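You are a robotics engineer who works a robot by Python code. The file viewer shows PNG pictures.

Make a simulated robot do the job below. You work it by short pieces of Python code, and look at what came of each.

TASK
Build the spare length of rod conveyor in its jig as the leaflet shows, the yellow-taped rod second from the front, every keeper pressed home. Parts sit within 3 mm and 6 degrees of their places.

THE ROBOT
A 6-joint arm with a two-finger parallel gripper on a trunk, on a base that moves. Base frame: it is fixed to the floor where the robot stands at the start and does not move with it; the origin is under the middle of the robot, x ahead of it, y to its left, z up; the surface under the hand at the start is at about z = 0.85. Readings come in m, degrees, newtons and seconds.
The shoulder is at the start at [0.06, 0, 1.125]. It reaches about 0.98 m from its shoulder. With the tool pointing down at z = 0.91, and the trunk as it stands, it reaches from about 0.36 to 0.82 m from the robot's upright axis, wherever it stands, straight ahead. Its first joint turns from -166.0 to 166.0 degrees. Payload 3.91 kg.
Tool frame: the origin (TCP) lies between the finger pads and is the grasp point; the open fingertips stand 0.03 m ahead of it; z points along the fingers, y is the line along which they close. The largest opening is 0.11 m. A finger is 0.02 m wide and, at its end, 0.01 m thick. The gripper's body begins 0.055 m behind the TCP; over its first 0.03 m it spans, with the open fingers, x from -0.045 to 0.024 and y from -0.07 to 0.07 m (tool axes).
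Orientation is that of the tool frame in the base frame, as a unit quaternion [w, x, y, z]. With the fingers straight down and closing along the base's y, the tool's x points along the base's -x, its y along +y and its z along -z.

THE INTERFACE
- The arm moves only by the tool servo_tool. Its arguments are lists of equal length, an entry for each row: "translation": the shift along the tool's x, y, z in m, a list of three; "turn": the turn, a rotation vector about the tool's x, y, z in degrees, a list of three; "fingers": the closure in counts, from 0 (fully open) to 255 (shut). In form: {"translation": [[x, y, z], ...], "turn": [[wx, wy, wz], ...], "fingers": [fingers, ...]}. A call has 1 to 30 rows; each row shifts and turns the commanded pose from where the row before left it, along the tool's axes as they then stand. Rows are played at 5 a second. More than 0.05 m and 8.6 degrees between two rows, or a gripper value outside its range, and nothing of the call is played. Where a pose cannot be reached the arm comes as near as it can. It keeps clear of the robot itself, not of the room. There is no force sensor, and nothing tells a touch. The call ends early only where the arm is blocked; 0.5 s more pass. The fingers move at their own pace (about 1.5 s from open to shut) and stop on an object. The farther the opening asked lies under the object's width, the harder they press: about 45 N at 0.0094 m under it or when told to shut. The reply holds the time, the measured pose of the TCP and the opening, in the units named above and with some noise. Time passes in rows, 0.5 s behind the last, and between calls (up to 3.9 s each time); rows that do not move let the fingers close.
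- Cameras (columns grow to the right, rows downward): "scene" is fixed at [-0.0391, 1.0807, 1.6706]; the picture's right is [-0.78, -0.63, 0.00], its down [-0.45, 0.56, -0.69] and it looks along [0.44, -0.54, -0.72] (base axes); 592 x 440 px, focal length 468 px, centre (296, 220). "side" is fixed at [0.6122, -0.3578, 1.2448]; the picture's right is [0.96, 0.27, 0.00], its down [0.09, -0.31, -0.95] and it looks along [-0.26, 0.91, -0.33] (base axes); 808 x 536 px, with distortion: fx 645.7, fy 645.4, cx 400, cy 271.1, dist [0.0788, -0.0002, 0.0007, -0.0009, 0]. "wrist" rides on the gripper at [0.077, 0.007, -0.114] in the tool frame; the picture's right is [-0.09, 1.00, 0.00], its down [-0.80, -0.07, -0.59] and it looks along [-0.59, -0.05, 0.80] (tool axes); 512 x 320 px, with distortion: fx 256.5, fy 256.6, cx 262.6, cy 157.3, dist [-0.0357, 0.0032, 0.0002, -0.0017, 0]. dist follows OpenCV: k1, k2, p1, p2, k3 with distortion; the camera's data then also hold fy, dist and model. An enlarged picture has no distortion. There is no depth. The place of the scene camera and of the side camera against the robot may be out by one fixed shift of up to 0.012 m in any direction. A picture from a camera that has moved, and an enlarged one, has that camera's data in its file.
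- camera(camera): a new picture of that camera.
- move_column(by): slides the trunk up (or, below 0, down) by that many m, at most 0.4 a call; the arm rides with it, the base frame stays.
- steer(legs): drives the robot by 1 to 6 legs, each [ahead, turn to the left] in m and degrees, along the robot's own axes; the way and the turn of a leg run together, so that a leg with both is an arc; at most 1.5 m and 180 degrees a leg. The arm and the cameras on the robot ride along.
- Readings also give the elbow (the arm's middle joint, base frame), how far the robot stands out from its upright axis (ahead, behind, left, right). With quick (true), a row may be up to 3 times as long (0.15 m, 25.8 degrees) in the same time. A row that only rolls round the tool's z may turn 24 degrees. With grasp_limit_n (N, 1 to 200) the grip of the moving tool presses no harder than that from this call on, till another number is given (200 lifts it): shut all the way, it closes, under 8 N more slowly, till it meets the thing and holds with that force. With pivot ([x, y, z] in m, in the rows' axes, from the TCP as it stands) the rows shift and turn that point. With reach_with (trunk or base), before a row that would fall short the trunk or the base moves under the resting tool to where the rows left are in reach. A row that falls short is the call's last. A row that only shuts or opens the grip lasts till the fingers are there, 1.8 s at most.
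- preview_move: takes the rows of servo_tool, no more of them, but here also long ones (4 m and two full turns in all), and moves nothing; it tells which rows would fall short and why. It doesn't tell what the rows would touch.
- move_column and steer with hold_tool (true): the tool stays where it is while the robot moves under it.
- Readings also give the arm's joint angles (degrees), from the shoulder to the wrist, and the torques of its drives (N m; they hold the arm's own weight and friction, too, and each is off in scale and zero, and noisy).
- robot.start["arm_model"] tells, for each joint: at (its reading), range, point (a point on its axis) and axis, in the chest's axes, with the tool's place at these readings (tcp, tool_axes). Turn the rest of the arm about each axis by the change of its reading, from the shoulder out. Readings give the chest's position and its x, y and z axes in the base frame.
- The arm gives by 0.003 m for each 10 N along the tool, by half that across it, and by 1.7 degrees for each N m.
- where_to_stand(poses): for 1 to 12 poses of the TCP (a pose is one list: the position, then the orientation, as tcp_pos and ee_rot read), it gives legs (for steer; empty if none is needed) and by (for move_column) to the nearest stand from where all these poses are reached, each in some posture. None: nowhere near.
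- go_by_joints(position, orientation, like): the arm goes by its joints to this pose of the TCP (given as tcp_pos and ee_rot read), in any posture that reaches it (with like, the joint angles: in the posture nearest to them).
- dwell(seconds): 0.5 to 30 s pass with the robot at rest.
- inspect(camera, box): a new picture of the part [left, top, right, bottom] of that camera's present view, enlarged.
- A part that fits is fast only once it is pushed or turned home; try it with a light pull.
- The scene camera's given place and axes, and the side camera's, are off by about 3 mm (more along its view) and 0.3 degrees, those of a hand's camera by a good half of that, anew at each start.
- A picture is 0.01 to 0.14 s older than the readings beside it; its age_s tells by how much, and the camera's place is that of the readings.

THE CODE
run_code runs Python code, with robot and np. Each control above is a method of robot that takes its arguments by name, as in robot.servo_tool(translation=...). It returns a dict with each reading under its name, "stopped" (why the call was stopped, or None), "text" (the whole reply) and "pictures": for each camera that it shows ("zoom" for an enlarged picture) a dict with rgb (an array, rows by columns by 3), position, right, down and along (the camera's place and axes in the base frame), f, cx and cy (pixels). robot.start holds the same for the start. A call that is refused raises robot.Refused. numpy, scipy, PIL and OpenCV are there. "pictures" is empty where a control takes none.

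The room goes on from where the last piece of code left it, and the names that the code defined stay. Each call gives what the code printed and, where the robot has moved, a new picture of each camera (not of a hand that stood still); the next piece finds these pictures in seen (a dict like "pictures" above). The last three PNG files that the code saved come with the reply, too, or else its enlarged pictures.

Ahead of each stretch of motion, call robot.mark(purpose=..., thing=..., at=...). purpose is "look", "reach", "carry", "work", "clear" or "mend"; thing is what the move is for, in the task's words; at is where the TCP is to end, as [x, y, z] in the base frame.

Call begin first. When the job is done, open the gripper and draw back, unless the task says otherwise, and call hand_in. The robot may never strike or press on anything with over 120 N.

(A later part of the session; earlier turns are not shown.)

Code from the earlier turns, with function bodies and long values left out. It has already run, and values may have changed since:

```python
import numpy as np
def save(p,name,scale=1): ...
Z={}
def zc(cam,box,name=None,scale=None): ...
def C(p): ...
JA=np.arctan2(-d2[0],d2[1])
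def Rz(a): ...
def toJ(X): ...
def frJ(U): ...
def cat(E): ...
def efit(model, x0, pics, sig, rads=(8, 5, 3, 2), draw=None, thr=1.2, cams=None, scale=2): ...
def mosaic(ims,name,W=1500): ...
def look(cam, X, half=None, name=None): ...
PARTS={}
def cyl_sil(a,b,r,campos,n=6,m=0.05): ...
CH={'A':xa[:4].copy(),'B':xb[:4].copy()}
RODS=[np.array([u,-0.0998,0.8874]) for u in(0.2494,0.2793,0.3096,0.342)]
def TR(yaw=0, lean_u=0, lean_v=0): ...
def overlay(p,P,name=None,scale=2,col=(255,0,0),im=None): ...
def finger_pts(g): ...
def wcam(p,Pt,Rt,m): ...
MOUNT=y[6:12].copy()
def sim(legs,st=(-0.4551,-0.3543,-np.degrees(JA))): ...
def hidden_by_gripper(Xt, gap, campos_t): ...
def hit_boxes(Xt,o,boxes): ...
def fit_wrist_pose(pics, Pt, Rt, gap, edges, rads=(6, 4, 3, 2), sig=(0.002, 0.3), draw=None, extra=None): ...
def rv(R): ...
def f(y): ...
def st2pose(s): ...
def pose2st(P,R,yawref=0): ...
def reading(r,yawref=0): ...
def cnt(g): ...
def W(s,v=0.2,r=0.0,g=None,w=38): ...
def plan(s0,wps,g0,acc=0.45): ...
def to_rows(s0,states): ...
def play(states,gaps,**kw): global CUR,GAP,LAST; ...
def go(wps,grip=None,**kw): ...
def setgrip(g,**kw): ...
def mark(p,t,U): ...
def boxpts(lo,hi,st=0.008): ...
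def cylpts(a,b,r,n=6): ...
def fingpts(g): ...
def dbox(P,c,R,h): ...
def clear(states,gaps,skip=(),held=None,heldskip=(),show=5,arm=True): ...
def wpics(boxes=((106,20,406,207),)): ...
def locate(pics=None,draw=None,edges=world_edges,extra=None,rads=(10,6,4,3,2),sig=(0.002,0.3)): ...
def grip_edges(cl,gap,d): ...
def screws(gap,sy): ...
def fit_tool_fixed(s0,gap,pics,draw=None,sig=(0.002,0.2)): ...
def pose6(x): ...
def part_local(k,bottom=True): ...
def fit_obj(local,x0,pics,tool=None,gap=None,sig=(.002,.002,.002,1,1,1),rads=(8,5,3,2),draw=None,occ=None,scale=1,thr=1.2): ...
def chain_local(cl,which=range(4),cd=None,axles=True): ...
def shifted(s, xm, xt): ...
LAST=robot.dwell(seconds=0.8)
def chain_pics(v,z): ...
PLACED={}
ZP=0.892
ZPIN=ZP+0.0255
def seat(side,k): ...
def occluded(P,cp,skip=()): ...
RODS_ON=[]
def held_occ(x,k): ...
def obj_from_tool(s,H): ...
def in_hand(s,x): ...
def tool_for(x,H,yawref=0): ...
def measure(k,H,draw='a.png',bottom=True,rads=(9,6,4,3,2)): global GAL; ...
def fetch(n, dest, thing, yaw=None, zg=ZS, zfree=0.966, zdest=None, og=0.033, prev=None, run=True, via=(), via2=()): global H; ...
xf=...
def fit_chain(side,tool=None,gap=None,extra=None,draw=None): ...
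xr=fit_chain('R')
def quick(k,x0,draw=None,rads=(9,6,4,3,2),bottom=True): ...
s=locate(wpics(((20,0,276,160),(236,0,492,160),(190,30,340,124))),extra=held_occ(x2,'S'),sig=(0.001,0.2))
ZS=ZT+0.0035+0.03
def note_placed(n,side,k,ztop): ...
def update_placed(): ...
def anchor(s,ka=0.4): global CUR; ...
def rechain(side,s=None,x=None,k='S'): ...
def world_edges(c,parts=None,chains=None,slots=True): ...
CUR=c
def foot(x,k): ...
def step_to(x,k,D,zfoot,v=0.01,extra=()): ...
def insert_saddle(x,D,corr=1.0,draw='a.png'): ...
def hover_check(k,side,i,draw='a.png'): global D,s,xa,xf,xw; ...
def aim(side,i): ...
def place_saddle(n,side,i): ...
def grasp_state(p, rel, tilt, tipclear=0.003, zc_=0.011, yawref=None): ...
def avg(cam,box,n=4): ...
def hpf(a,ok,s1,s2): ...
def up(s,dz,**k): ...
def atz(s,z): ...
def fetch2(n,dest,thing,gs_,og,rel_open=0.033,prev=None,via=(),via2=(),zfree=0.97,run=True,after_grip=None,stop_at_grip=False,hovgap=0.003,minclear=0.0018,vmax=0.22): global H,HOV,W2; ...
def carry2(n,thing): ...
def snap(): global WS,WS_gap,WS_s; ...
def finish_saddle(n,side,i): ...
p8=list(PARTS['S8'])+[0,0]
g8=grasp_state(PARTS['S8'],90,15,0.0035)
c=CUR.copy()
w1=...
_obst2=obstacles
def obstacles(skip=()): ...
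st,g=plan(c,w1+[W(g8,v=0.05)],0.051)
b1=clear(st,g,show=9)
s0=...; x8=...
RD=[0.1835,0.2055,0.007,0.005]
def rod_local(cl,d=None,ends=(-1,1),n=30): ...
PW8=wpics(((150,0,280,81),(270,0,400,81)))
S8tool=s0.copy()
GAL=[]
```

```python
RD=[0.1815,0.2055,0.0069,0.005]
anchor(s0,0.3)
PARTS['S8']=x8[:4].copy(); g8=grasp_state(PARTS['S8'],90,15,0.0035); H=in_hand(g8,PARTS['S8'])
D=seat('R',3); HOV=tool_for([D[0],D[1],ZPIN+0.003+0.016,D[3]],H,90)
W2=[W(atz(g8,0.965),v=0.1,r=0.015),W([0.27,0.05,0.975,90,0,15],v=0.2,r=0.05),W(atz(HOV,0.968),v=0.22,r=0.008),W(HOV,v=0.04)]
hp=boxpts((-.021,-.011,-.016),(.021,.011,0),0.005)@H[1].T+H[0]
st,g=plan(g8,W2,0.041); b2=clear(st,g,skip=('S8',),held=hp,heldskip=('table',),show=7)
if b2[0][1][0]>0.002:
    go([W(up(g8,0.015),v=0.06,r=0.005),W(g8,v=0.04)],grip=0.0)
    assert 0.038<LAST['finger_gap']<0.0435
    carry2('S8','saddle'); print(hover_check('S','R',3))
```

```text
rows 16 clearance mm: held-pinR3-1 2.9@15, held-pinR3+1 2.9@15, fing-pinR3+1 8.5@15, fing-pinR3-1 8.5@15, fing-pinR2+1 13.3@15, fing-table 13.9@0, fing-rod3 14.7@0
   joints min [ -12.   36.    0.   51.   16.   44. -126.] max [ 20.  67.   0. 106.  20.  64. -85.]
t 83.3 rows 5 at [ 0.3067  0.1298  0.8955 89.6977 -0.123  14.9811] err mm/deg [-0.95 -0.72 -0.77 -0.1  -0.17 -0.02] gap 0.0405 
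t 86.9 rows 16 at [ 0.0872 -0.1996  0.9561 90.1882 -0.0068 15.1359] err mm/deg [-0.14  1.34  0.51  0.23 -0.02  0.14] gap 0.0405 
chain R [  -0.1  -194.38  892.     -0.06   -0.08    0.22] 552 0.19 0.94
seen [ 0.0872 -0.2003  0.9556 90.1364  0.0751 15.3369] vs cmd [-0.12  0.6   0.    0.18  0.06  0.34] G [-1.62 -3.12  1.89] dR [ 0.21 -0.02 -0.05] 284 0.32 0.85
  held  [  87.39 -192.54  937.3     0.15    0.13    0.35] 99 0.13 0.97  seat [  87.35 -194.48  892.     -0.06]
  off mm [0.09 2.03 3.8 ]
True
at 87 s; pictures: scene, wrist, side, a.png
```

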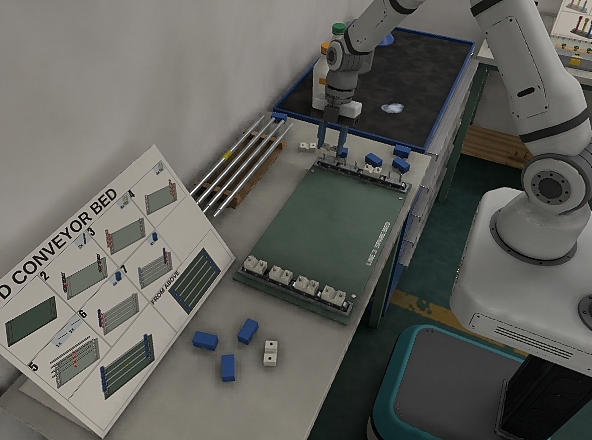

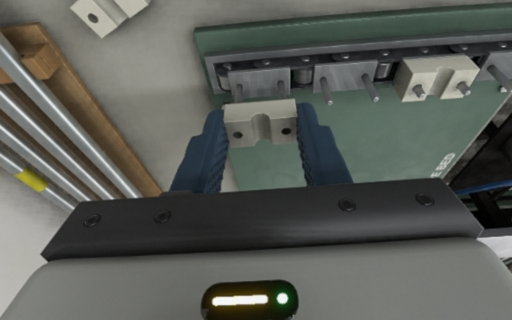

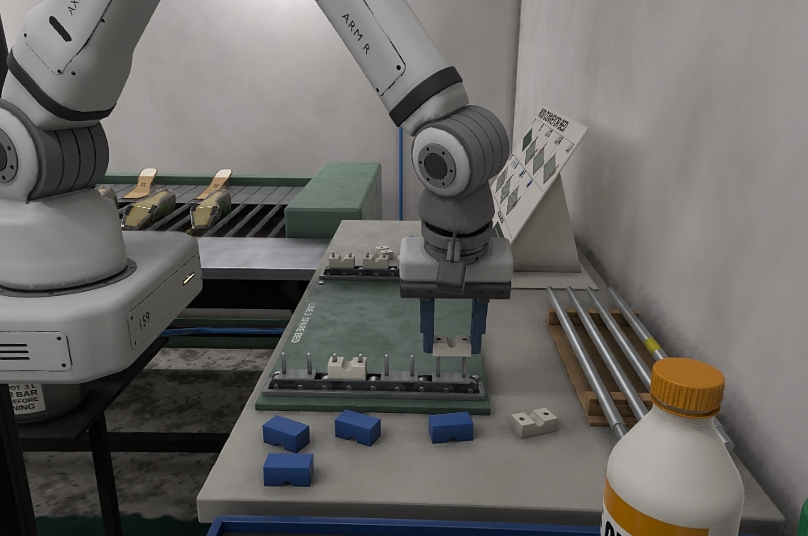

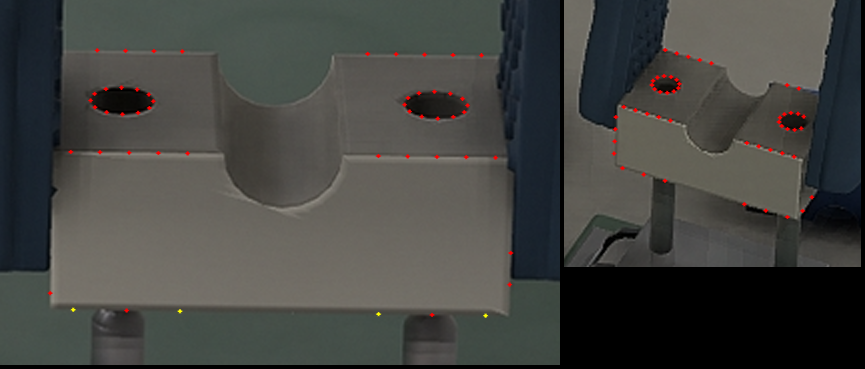

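```python
print(finish_saddle('S8','R',3))
```

```text
t 87.8 rows 2 at [ 0.0854 -0.2024  0.9538 90.0959  0.0054 15.1265] err mm/deg [-1.83 -0.14  0.54  0.06 -0.02  0.03] gap 0.0405 
  now [  86.92 -194.28  934.14   -0.      0.14    0.3 ] 114 0.17 0.91
  off mm [-0.49  0.48  0.64]
t 88.8 rows 3 at [ 0.0877 -0.2032  0.9473 90.1882 -0.0068 15.1359] err mm/deg [-0.02 -0.4  -0.32  0.15 -0.03  0.04] gap 0.0405 
[-0.8, -23.62, 0.11, -4.11, 0.14, 0.13, 0.09]
  now [  87.7  -195.02  928.67    0.11    0.09    0.34] 100 0.16 0.94
t 89.7 rows 3 at [ 0.0879 -0.2031  0.9274 90.1882 -0.0068 15.1359] err mm/deg [ 0.19 -0.35  0.48  0.15 -0.03  0.04] gap 0.0405 
[-0.44, -23.16, -0.04, -3.7, 0.21, 0.01, 0.06]
  now [  87.98 -195.15  908.3     0.03    0.13    0.11] 87 0.2 0.86
True
at 90 s; pictures: scene, wrist, side, c.png
```

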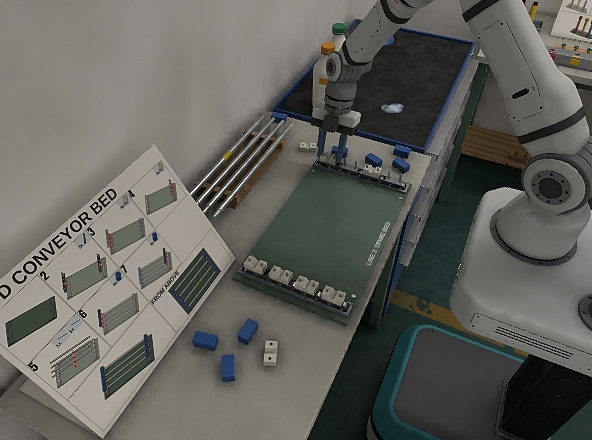

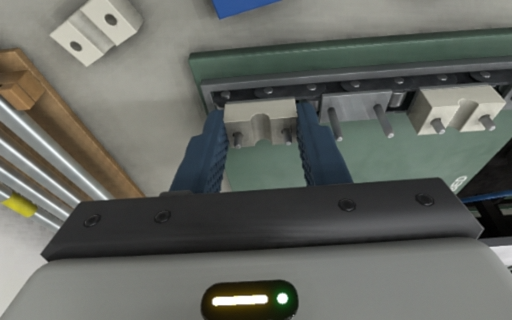

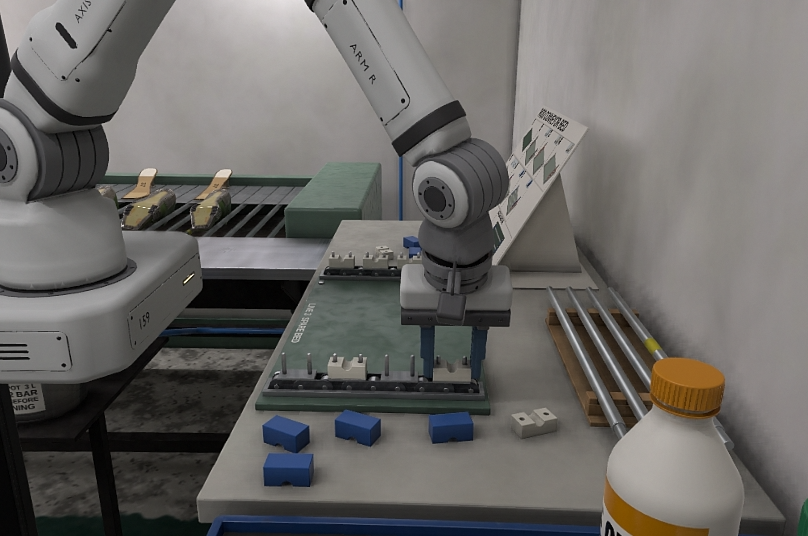

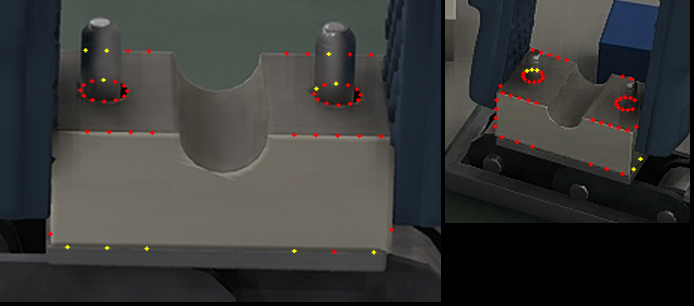

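```python
def top_grasp(n,z,yaw=None): p=PARTS[n]; return np.array([p[0],p[1],z,p[3] if yaw is None else yaw,0,0])
if fetch2('S6',seat('R',2),'saddle',top_grasp('S6',ZS),0.033,rel_open=0.051,prev='saddle'):
    if hover_check('S','R',2): print(finish_saddle('S6','R',2))
```

```text
rows 16 clearance mm: fing-table 3.5@15, fing-S8 4.1@0, fing-S6 5.5@14, fing-pinR2+1 6.2@0, fing-pinR3-1 8.1@0, fing-pinR3+1 8.9@0, fing-chainR 13.5@0
   joints min [  17.   36.    0.   89.    0.   41. -127.] max [ 20.  50.   0. 106.  21.  48. -40.]
rows 10 clearance mm: held-pinR2-1 2.9@9, held-pinR2+1 2.9@9, fing-pinR2-1 10.5@9, fing-pinR2+1 10.5@9, fing-table 13.2@0, held-pinR3-1 15.7@6, held-pinR3+1 18.5@5
   joints min [ 16.  28.   0.  89.  -0.  31. -40.] max [ 17.  49.   0. 120.   0.  47. -15.]
t 90.3 rows 1 at [ 0.088  -0.2032  0.9271 90.1882 -0.0068 15.1359] err mm/deg [ 0.29 -0.37  0.18  0.15 -0.03  0.04] gap 0.0509 
t 94.6 rows 17 at [ 0.1737 -0.2505  0.8955 22.6578 -0.0096  0.1142] err mm/deg [ 0.82 -1.41  0.8  -0.4  -0.01  0.11] gap 0.0211 
t 97.0 rows 10 at [ 0.0279 -0.1929  0.9541 -0.2315 -0.3414  0.0399] err mm/deg [-1.17  1.54 -0.05 -0.17 -0.34  0.04] gap 0.0211 
chain R [   0.07 -194.51  892.     -0.07   -0.08    0.24] 483 0.19 0.92
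seen [ 0.0297 -0.1945  0.9537 -0.2176 -0.6333  0.4199] vs cmd [ 0.68 -0.12 -0.47 -0.15 -0.63  0.42] G [ 0.38 -3.6   1.98] dR [0.3  0.37 0.01] 176 0.59 0.72
  held  [  28.27 -193.99  936.76    0.21   -0.49    0.2 ] 104 0.23 0.91  seat [  29.22 -194.54  892.     -0.07]
  off mm [-1.09  0.61  3.26]
t 97.6 rows 2 at [ 0.0287 -0.1963  0.9525 -0.3456 -0.241  -0.087 ] err mm/deg [-1.4  -1.46  0.64 -0.22 -0.05 -0.18] gap 0.0211 
  now [  29.2  -195.58  934.69    0.28   -0.47    0.1 ] 107 0.21 0.93
  off mm [-0.08 -0.81  1.19]
t 98.2 rows 1 at [ 0.0299 -0.194   0.9518 -0.2314 -0.4551  0.0531] err mm/deg [-0.33  0.03 -0.17 -0.1  -0.26 -0.04] gap 0.0211 
  now [  29.9  -194.4   935.27    0.26   -0.49    0.06] 104 0.21 0.92
  off mm [0.61 0.36 1.77]
t 99.3 rows 4 at [ 0.0301 -0.1953  0.9448 -0.2314 -0.4551  0.0531] err mm/deg [ 0.48 -0.99 -0.39 -0.1  -0.26 -0.04] gap 0.0211 
[-0.5, -20.0, -0.07, -3.65, 0.05, 0.01, 0.11]
  now [  29.12 -195.18  928.32    0.2    -0.49    0.07] 98 0.19 0.95
t 100.3 rows 3 at [ 0.029  -0.1955  0.9249 -0.2316  0.0133  0.1138] err mm/deg [-0.59 -1.15  0.41 -0.1   0.21  0.02] gap 0.0211 
[-0.25, -18.23, -0.04, -2.72, -0.01, 0.12, 0.09]
  now [  29.28 -195.31  908.25    0.03    0.03    0.02] 98 0.35 0.82
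True
at 100 s; pictures: scene, wrist, side, a.png, c.png
```

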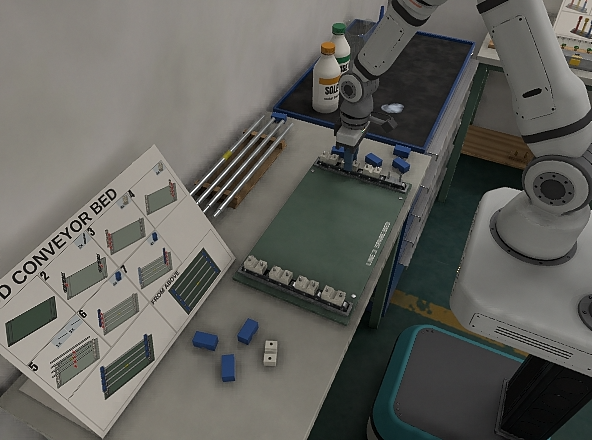

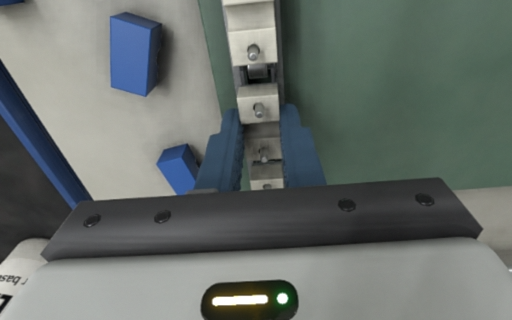

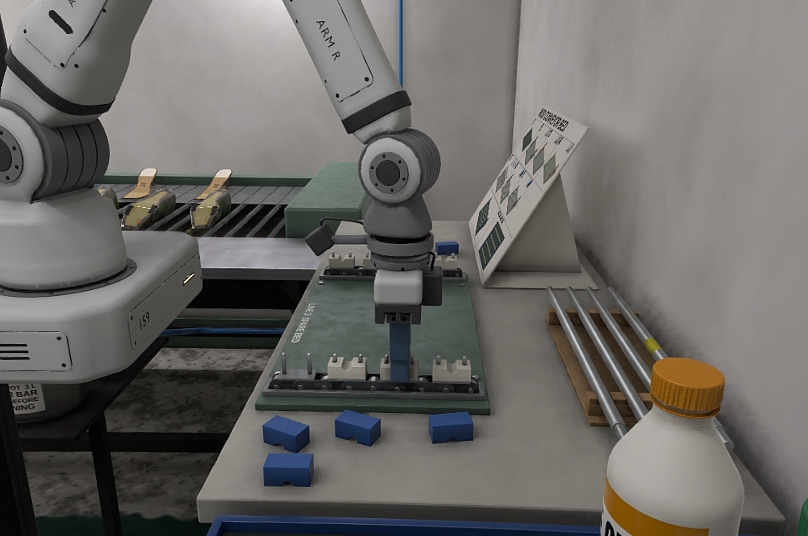

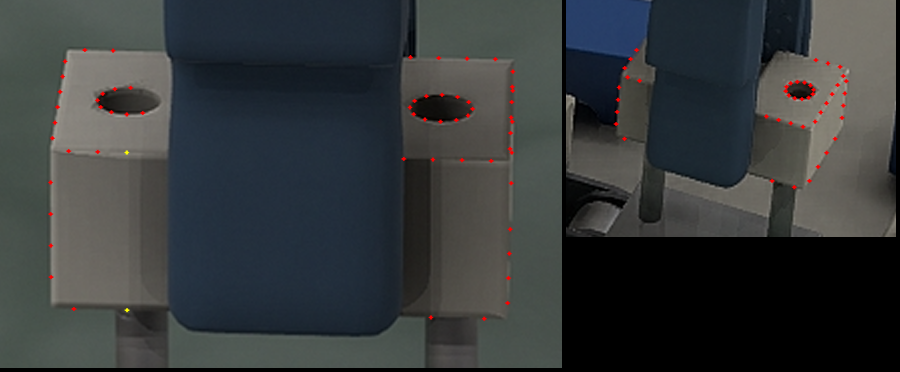

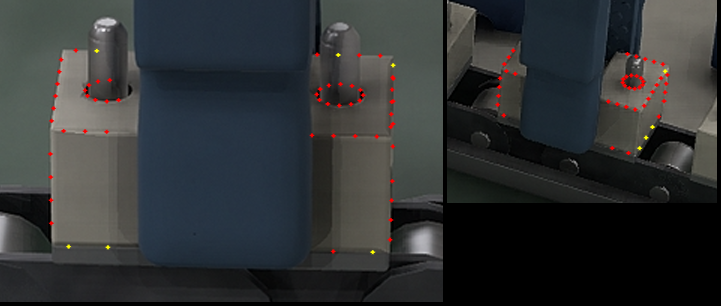

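```python
def finish_saddle(n,side,i):
    x=xf; A=aim(side,i)
    for it in range(2):
        if np.linalg.norm(foot(x,'S')[:2]-A[:2])<0.0012 and abs(x[3]-A[3])<1: break
        go([W(step_to(x,'S',A,ZPIN+0.0013),v=0.01)])
        x=quick('S',[A[0],A[1],ZPIN+0.0013+0.016,*x[3:]]); print('  off mm',np.round((foot(x,'S')-[A[0],A[1],ZPIN])*1000,2))
    ok=insert_saddle(x,A,corr=0.85,draw='c.png')
    if ok: note_placed(n,side,i,ZP+0.016)
    return ok
if fetch2('S5',seat('R',0),'saddle',top_grasp('S5',ZS),0.033,prev='saddle'):
    if hover_check('S','R',0): print(finish_saddle('S5','R',0))
```

```text
rows 19 clearance mm: fing-table 3.5@18, fing-S6 5.2@0, fing-S5 5.5@17, fing-pinR2+1 13.9@0, fing-pinR2-1 13.9@0, fing-chainR 14.4@0, fing-K6 16.8@18
   joints min [-47.  24.   0.  98.  -0.  29. -15.] max [ 16.  46.   0. 125.   0.  43. 115.]
rows 19 clearance mm: held-pinR0-1 2.9@18, held-pinR0+1 2.9@18, fing-pinR0+1 10.3@18, fing-pinR0-1 10.3@18, fing-table 13.5@0, held-pinL1-1 18.1@6, held-pinL1+1 18.5@6
   joints min [-47.  17.   0.  98.  -0.  21. -21.] max [ 21.  45.   0. 141.   0.  43. 115.]
t 101.1 rows 1 at [ 0.0287 -0.1955  0.9246 -0.2316  0.0133  0.1138] err mm/deg [-0.9  -1.18  0.11 -0.1   0.21  0.02] gap 0.0331 
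t 105.9 rows 20 at [ -0.0241   0.342    0.8937 -67.3465   0.249   -0.0605] err mm/deg [ 0.7  -0.15 -1.   -0.1   0.25 -0.06] gap 0.0212 
t 110.2 rows 19 at [-0.0893 -0.1948  0.9527 -0.3457 -0.1406 -0.2142] err mm/deg [-1.92 -0.39 -1.14 -0.27 -0.14 -0.21] gap 0.0212 
chain R [   0.02 -194.77  892.     -0.15   -0.07    0.2 ] 417 0.21 0.88
seen [-0.0879 -0.1954  0.9528 -0.1502 -0.1531  0.062 ] vs cmd [-0.54 -1.03 -1.06 -0.08 -0.15  0.06] G [-0.31 -2.71  2.48] dR [0.27 0.08 0.19] 144 0.26 0.9
  held  [ -88.33 -195.14  937.69   -0.5    -0.43   -0.17] 97 0.18 0.96  seat [ -87.43 -194.53  892.     -0.15]
  off mm [-1.03 -0.66  4.19]
t 111.4 rows 5 at [-0.0869 -0.1949  0.9443 -0.3455 -0.0134 -0.1138] err mm/deg [ 0.66 -0.11  0.74 -0.2   0.05 -0.08] gap 0.0212 
[-0.73, -15.75, 0.08, -2.97, -0.02, 0.13, 0.1]
  now [ -86.63 -194.93  928.95   -0.03   -0.37   -0.24] 96 0.15 0.96
t 112.5 rows 3 at [-0.086  -0.1937  0.9246 -0.3455 -0.0268 -0.2276] err mm/deg [ 1.56  1.11  1.74 -0.2   0.03 -0.2 ] gap 0.0212 
[0.01, -16.21, 0.06, -2.8, 0.1, -0.11, 0.05]
  now [ -86.39 -194.55  909.14   -0.04   -0.27   -0.25] 90 0.24 0.86
True
at 112 s; pictures: scene, wrist, side, a.png, c.png
```

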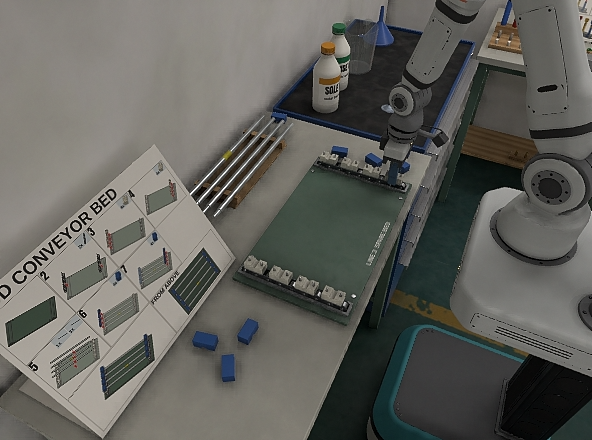

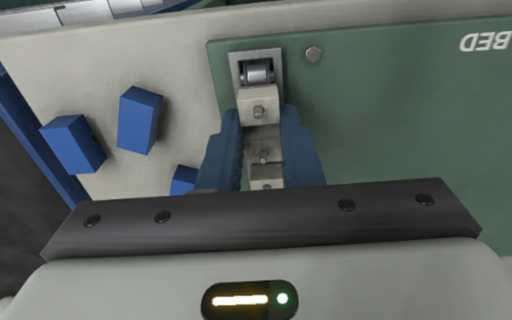

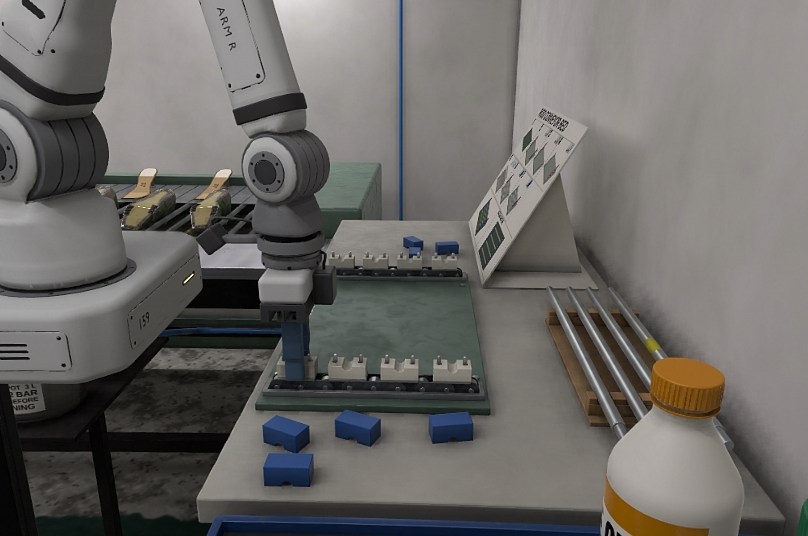

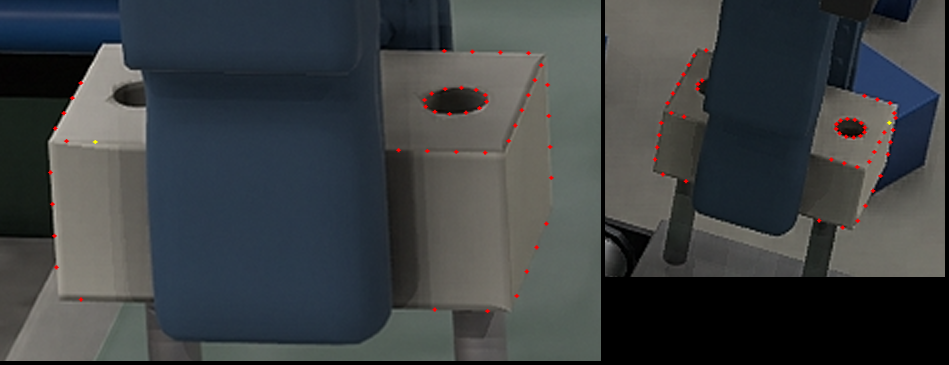

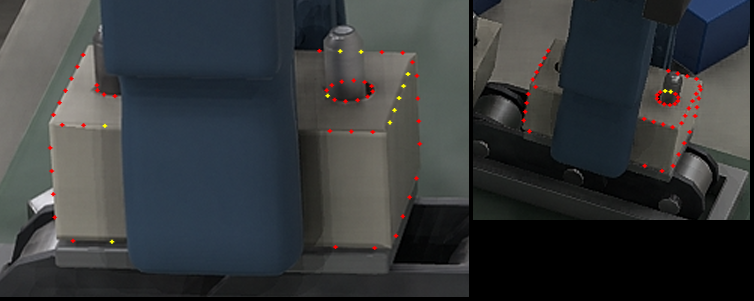

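```python
RODS=[np.array([u,-0.1000,0.8874]) for u in(0.2493,0.2793,0.3094,0.3417)]
def rod_edges(c):
    cp=np.array(c['position']); E=[]
    for p in RODS:
        o=frJ(p); R=Rz(JA); P,T=cat(cyl_sil((0,-0.11,0),(0,0.11,0),0.0069,(cp-o)@R,70,0)); E.append((P@R.T+o,T@R.T))
    return cat(E)
def rod_grasp(p,lean=0,yaw=90):
    R=TR(yaw,lean); return pose2st(frJ(p)-R[:,2]*0.022,R,yaw)
def along(s,d): P,R=st2pose(s); return pose2st(P+R[:,2]*d,R,s[3])
def to_rod(prev,rel_open,lean=0,og=0.0205,zfree=0.972):
    global GR
    GR=rod_grasp(RODS[0],lean); c=CUR.copy()
    w1=[W(atz(c,zfree),v=0.12,r=0.02),W(along(GR,-0.062),v=0.22,r=0.02,g=og),W(along(GR,-0.022),v=0.07)]
    st,g=plan(c,w1+[W(GR,v=0.05)],rel_open); b1=clear(st,g,show=7)
    if b1[0][1][0]<0.002: return False
    mark('clear',prev,w1[0]['s']); setgrip(rel_open); mark('reach','rod',GR); go(w1); return True
def over_rod():
    global s
    s=locate(wpics(((130,20,390,182),)),edges=rod_edges,draw='a.png',sig=(0.001,0.15))
    P,R=st2pose(s); pf=[look('side',P+[0,0,-0.01])]
    overlay(pf[0],finger_pts(LAST['finger_gap'])@R.T+P,'b.png',1.5)
if to_rod('saddle',0.033):
    over_rod()
    rechain('R'); rechain('L')
    for n in PLACED:
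        x=quick('S',list(PARTS[n])+[0,0],rads=(4,3,2)); print(n,np.round((x[:3]-PARTS[n][:3])*1e3,2))
```

```text
rows 21 clearance mm: fing-rod1 2.7@19, fing-rod0 3.2@19, fing-S5 5.2@0, fing-chainR 12.1@0, fing-rack 12.4@20, fing-pinR0-1 13.8@0, fing-pinR0+1 13.9@0
   joints min [  2.  18.   0.  76.  -0.  17. -92.] max [ 21.  55.   0. 139.   0.  54. -21.]
t 113.2 rows 1 at [-0.0858 -0.1942  0.9244 -0.3455 -0.0268 -0.2276] err mm/deg [ 1.76  0.66  1.54 -0.2   0.03 -0.2 ] gap 0.033 
t 117.3 rows 18 at [ 0.2479 -0.1006  0.9351 89.8239  0.2509  0.0524] err mm/deg [-1.42 -0.6   3.7  -0.18  0.25  0.05] gap 0.0212 
seen [ 0.2492 -0.1006  0.9342 89.9543  0.1883  0.0095] vs cmd [-0.06 -0.6   2.77 -0.05  0.19  0.01] G [-0.48 -2.09  1.47] dR [-0.06  0.05  0.13] 216 0.09 1.0
chain R [   0.55 -194.92  892.01   -0.09   -0.08    0.16] 370 0.24 0.84
chain L [  0.34 194.43 892.09  -0.02  -0.09   0.43] 415 0.25 0.91
  now [-86.68 194.37 908.52  -0.2    0.03   0.05] 140 0.22 0.88
S1 [ 0.43 -0.1   0.52]
  now [-29.   194.49 908.41   0.11  -0.04   0.01] 142 0.21 0.85
S2 [-0.19  0.05  0.41]
  now [ 28.9  194.42 908.35  -0.01   0.04  -0.01] 145 0.28 0.84
S4 [-0.59 -0.    0.35]
  now [ 87.72 194.03 908.23   0.05  -0.03   0.09] 142 0.19 0.8
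S3 [-0.06 -0.36  0.23]
  now [ -29.08 -194.75  908.28    0.06   -0.04   -0.05] 129 0.21 0.92
S7 [-0.48  0.12  0.28]
  now [  88.39 -195.54  908.12   -0.22    0.04   -0.1 ] 124 0.3 0.85
S8 [ 0.39 -0.48  0.12]
  now [  29.58 -195.37  908.26    0.2    -0.18   -0.06] 130 0.3 0.85
S6 [-0.12 -0.4   0.26]
  now [ -86.48 -194.78  908.35   -0.26   -0.09    0.01] 130 0.21 0.86
S5 [0.42 0.   0.35]
at 117 s; pictures: scene, wrist, side, a.png, b.png
```

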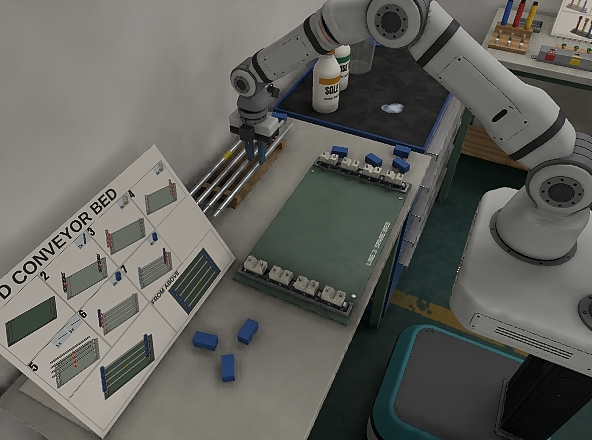

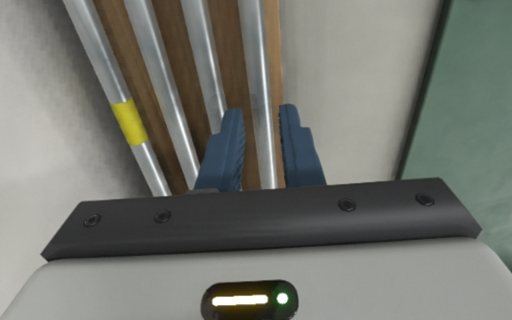

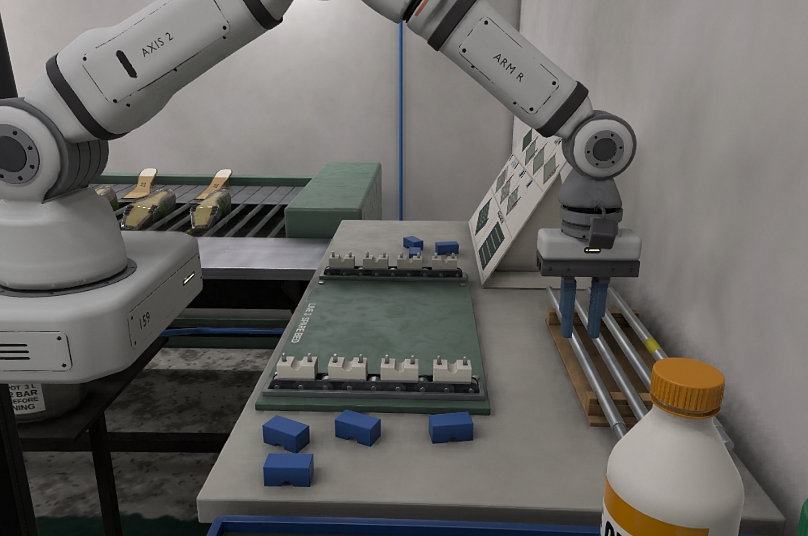

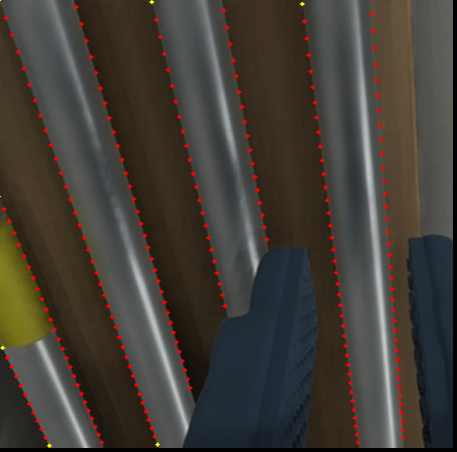

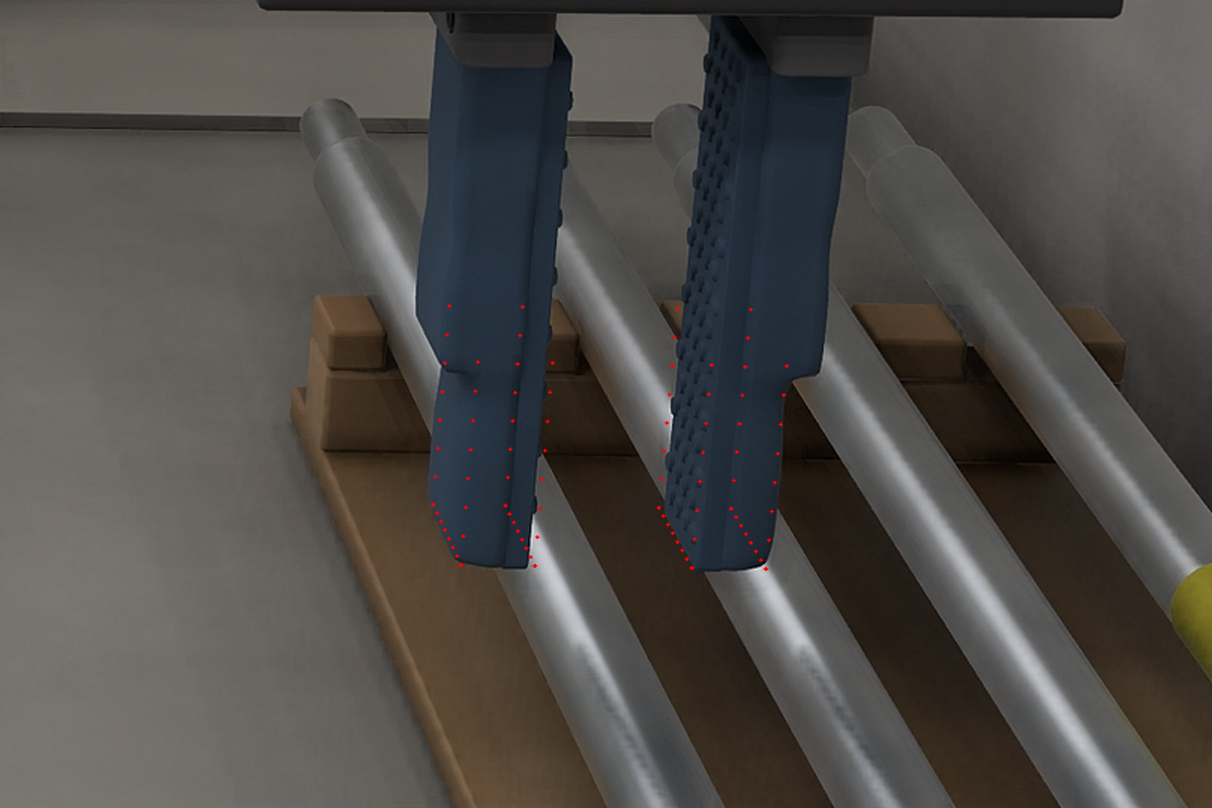

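```python
SAD={('L',0):(-86.68,194.37),('L',1):(-29.0,194.49),('L',2):(28.9,194.42),('L',3):(87.72,194.03),('R',1):(-29.08,-194.75),('R',3):(88.39,-195.54),('R',2):(29.58,-195.37),('R',0):(-86.48,-194.78)}
def rod_seat(i):
    a=np.array(SAD[('L',i)])/1e3; b=np.array(SAD[('R',i)])/1e3; c=(a+b)/2
    return np.array([c[0],c[1],0.9080,np.degrees(np.arctan2(-(a-b)[0],(a-b)[1]))])
def rod_pics(x):
    o,R=pose6(x); e=lambda y:o+R@[0,y,0]
    return [look('side',e(-0.18)),look('side',e(0.15)),look('scene',e(-0.165)),look('scene',e(0.165))]
def fit_rod(x0,tool,draw='a.png',rads=(10,7,4,3,2)):
    pics=rod_pics(x0); gap=LAST['finger_gap']
    oc=lambda P,cp: occluded(P,cp)
    x,inf=fit_obj(lambda cl:rod_local(cl,n=90),x0,pics,tool,gap,rads=rads,occ=oc,sig=(.002,.002,.002,.4,1e-4,.4),draw=draw,scale=1)
    o,R=pose6(x); print('  rod',np.round(x*[1e3,1e3,1e3,1,1,1],2),inf['n'],inf['med'],inf['inl'],'ends',np.round(toJ(o+R@[0,.195,0])*1e3,1),np.round(toJ(o+R@[0,-.195,0])*1e3,1)); return x
def carry_rod(i):
    global H,DR
    anchor(s,0.5); p=RODS[0]; DR=rod_seat(i); c=CUR.copy()
    hov=np.array([DR[0],DR[1],0.9205+0.022,90+DR[3],0,0])
    w2=[W(up(GR,0.05),v=0.09,r=0.015),W([0.15,-0.065,0.968,90,GR[4]*0.3,0],v=0.2,r=0.05),W(atz(hov,0.966),v=0.2,r=0.012),W(hov,v=0.05)]
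    H=in_hand(GR,[p[0],p[1],p[2],0]); hp=np.concatenate([cylpts((0,-.182,0),(0,.182,0),.007,90),cylpts((0,-.2055,0),(0,.2055,0),.005,120)])@H[1].T+H[0]
    st,g=plan(GR,w2,0.013); b=clear(st[1:],g[1:],skip=('rod0',),held=hp,heldskip=('comb1','comb-1'),show=7)
    if b[0][1][0]<0.002: return False
    go([W(along(GR,-0.014),v=0.05,r=0.004),W(GR,v=0.04)],grip=0.0)
    assert 0.0095<LAST['finger_gap']<0.0155
    RODS.pop(0); mark('carry','rod',up(hov,-0.0125)); go(w2); return True
def check_rod():
    global xr,s0
    s0=reading(LAST,90); P,R=st2pose(s0); x0=np.r_[toJ(P+R[:,2]*0.022),s0[3]-90,0,s0[5]]
    xr=fit_rod(x0,s0); print('  seat',np.round(DR*[1e3,1e3,1e3,1],2))
if carry_rod(0): check_rod()
```

```text
rows 14 clearance mm: held-S5 5.7@13, held-S1 5.8@13, held-pinL0+1 7.0@13, held-pinR0+1 7.0@13, held-pinR0-1 7.8@13, held-pinL0-1 7.8@13, fing-rod1 15.9@0
   joints min [-13.  18.   0.  76.  -0.  18. -92.] max [  2.  52.   0. 141.   0.  53. -77.]
t 118.8 rows 5 at [ 0.2501 -0.1012  0.909  89.8239  0.2509  0.0524] err mm/deg [ 0.8  -1.21 -0.4  -0.18  0.25  0.05] gap 0.0127 
t 122.1 rows 15 at [-0.0856  0.0016  0.9411 89.8243  0.1236 -0.3407] err mm/deg [ 0.94  1.79 -1.4  -0.21  0.12 -0.34] gap 0.0126 
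  rod [-85.78   2.24 919.56  -0.07   0.    -0.22] 252 0.29 0.88 ends [-85.5 197.2 918.8] [ -86.  -192.8  920.3]
  seat [-86.58  -0.2  908.     0.03]
at 122 s; pictures: scene, wrist, side, a.png
```

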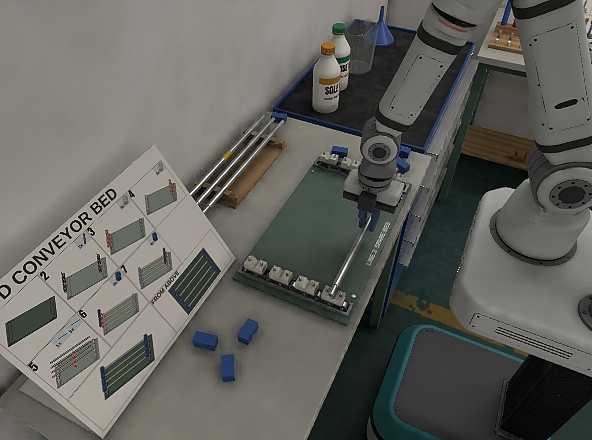

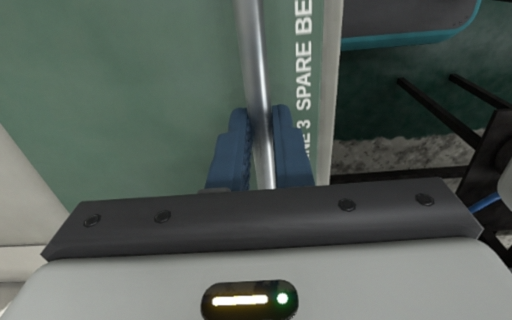

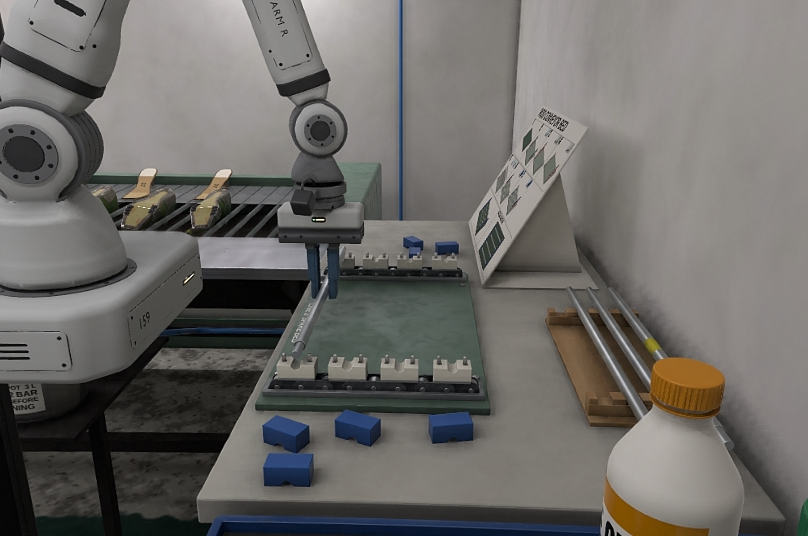

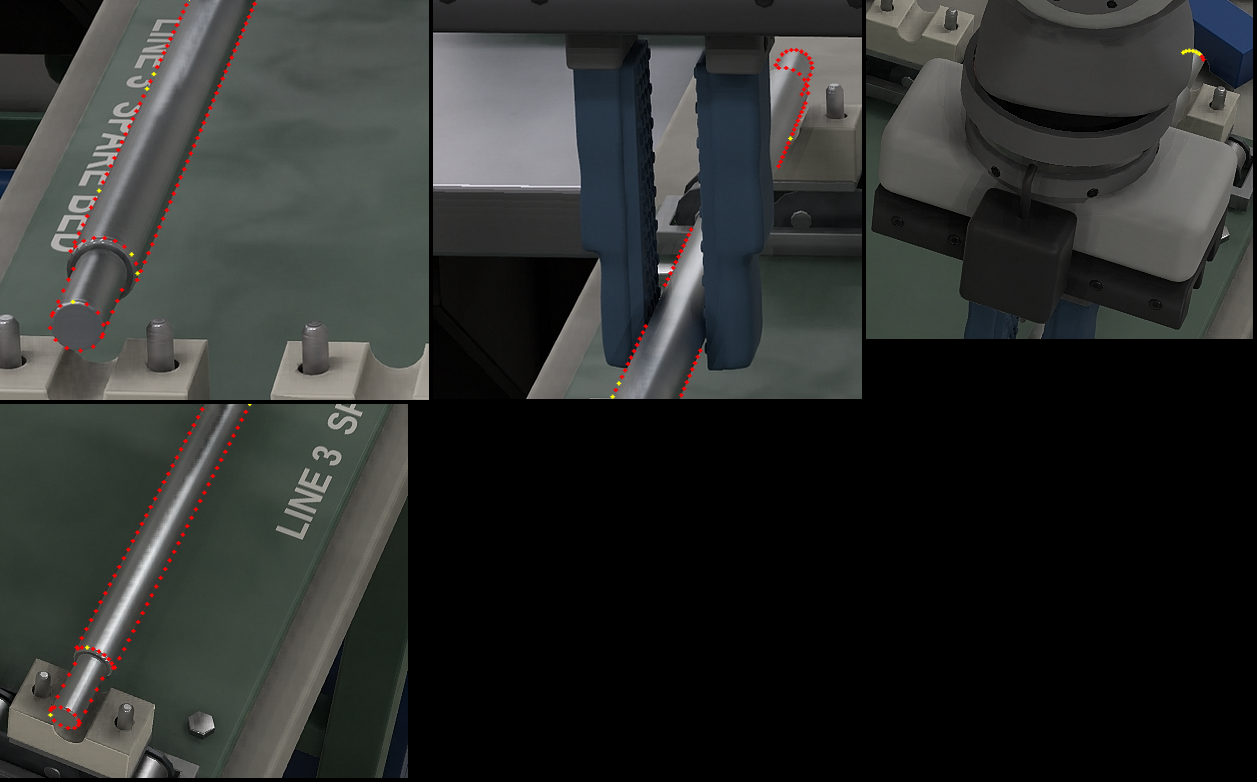

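```python
RD[0]=0.1823
def lay_rod():
    global xr
    anchor(s0,0.3); x=xr; d=DR[:2]-x[:2]
    def tgt(x,z):
        t=CUR.copy(); t[:2]+=DR[:2]-x[:2]; t[2]+=z-x[2]
        if abs(DR[3]-x[3])>0.25: t[3]+=DR[3]-x[3]
        return t
    if np.abs(d).max()>0.0009 or abs(DR[3]-x[3])>0.25:
        go([W(tgt(x,0.9152),v=0.015)])
        x=fit_rod(np.r_[DR[:2],0.9152,DR[3],0,x[5]],reading(LAST,90),rads=(7,4,3,2),draw=None)
        if abs(x[1]-DR[1])>0.0015 or abs(x[0]-DR[0])>0.002: xr=x; print('CHECK'); return False
    go([W(tgt(x,0.9135),v=0.012,r=0.001),W(tgt(x,0.9072),v=0.015)]); print(LAST['joint torques'])
    xr=fit_rod(np.r_[DR[:2],0.908,DR[3],0,0],reading(LAST,90),rads=(7,4,3,2))
    return xr[2]<0.9095
print(lay_rod())
```

```text
t 122.9 rows 2 at [-0.0878 -0.0026  0.9362 89.8239 -0.0374 -0.322 ] err mm/deg [-1.41 -1.77 -0.54 -0.14 -0.07 -0.22] gap 0.0126 
  rod [-86.91  -0.57 914.74  -0.05  -0.    -0.21] 249 0.31 0.88 ends [-86.7 194.4 914. ] [ -87.1 -195.6  915.5]
t 123.8 rows 3 at [-0.088  -0.0023  0.9303 89.9851  0.0528 -0.2507] err mm/deg [-1.87 -1.79  1.1   0.02  0.02 -0.15] gap 0.0126 
[-0.05, -15.44, -0.03, -2.74, 0.0, -0.02, 0.07]
  rod [-87.26  -0.22 908.12  -0.04   0.    -0.06] 232 0.28 0.91 ends [-87.1 194.8 907.9] [ -87.4 -195.2  908.3]
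True
at 124 s; pictures: scene, wrist, side, a.png
```

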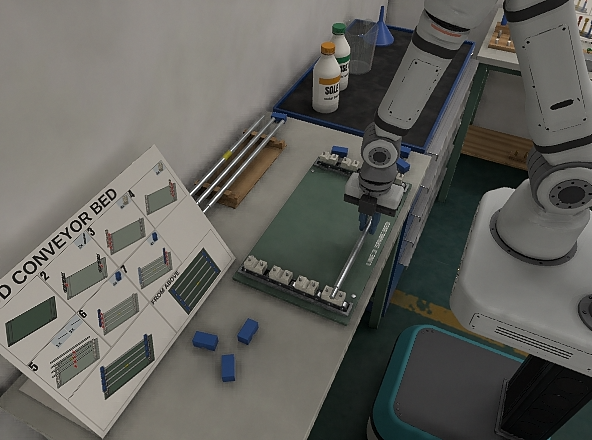

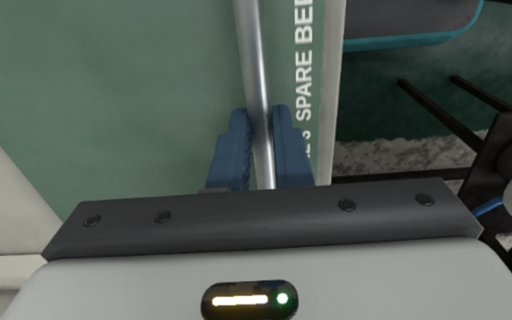

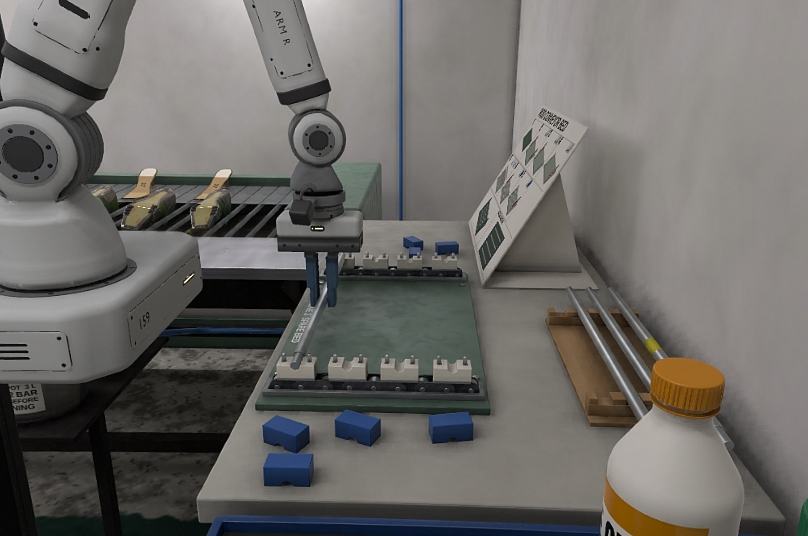

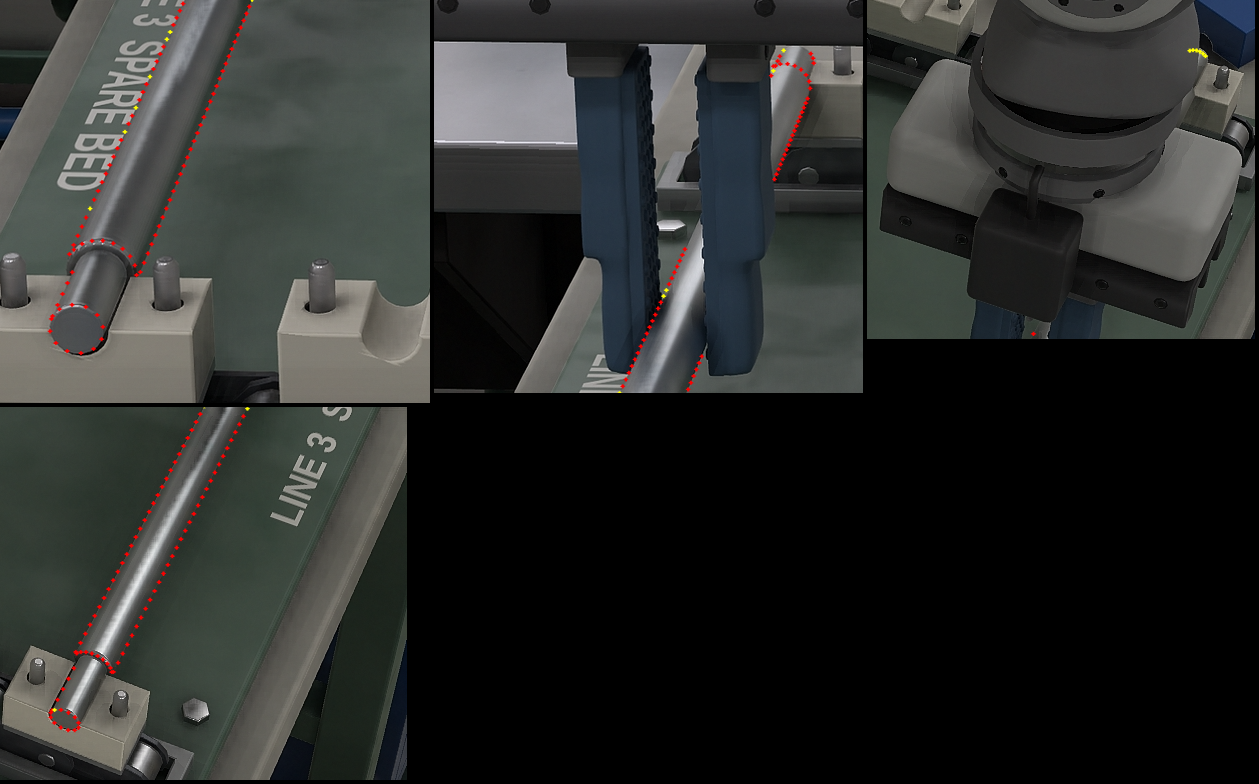

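```python
RODS_ON.append(xr[:3].copy())
def rod_ok(): return abs(s[0]-CUR[0])<0.003 and abs(s[2]-CUR[2])<0.004
if to_rod('rod',0.0205,zfree=0.965):
    over_rod()
    if rod_ok() and carry_rod(2): check_rod()
```

```text
rows 17 clearance mm: fing-on0 2.1@0, fing-rod1 2.8@15, fing-rod0 3.2@15, fing-rack 12.4@16, fing-table 18.2@16, fing-rod2 31.9@16, fing-jig 37.8@0
   joints min [-13.  18.   0.  67.  -0.  17. -92.] max [  2.  59.   0. 141.   0.  58. -76.]
t 124.6 rows 1 at [-0.0878 -0.0023  0.9299 89.9851  0.0528 -0.2507] err mm/deg [-1.68 -1.84  0.7   0.02  0.02 -0.15] gap 0.0206 
t 127.8 rows 14 at [ 0.2783 -0.1004  0.9328 89.9851  0.0528 -0.2507] err mm/deg [-0.98 -0.38  1.4  -0.01  0.05 -0.25] gap 0.0206 
seen [ 0.2796 -0.1004  0.9329 89.9872 -0.0787 -0.1367] vs cmd [ 0.32 -0.39  1.47 -0.01 -0.08 -0.14] G [-0.54 -2.11  2.47] dR [0.08 0.15 0.  ] 179 0.15 1.0
rows 12 clearance mm: held-S6 5.7@11, held-S4 5.8@11, held-pinL2-1 6.8@11, held-pinR2-1 7.2@11, held-pinR2+1 7.5@11, held-pinL2+1 8.0@11, fing-rod1 15.9@0
   joints min [ -9.  28.   0.  67.  -0.  28. -92.] max [  2.  57.   0. 122.   0.  58. -80.]
t 129.5 rows 5 at [ 0.2796 -0.1013  0.9097 89.9851  0.0528 -0.2507] err mm/deg [ 0.35 -1.31  0.3  -0.01  0.05 -0.25] gap 0.0127 
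t 132.5 rows 13 at [ 0.029  -0.002   0.9412 89.9851  0.0528 -0.2507] err mm/deg [-0.21 -1.5  -1.3  -0.11  0.05 -0.25] gap 0.0126 
  rod [ 29.18  -0.87 920.16   0.     0.    -0.06] 254 0.29 0.88 ends [ 29.2 194.1 919.9] [  29.2 -195.9  920.4]
  seat [ 29.24  -0.48 908.     0.1 ]
at 133 s; pictures: scene, wrist, side, b.png, a.png
```

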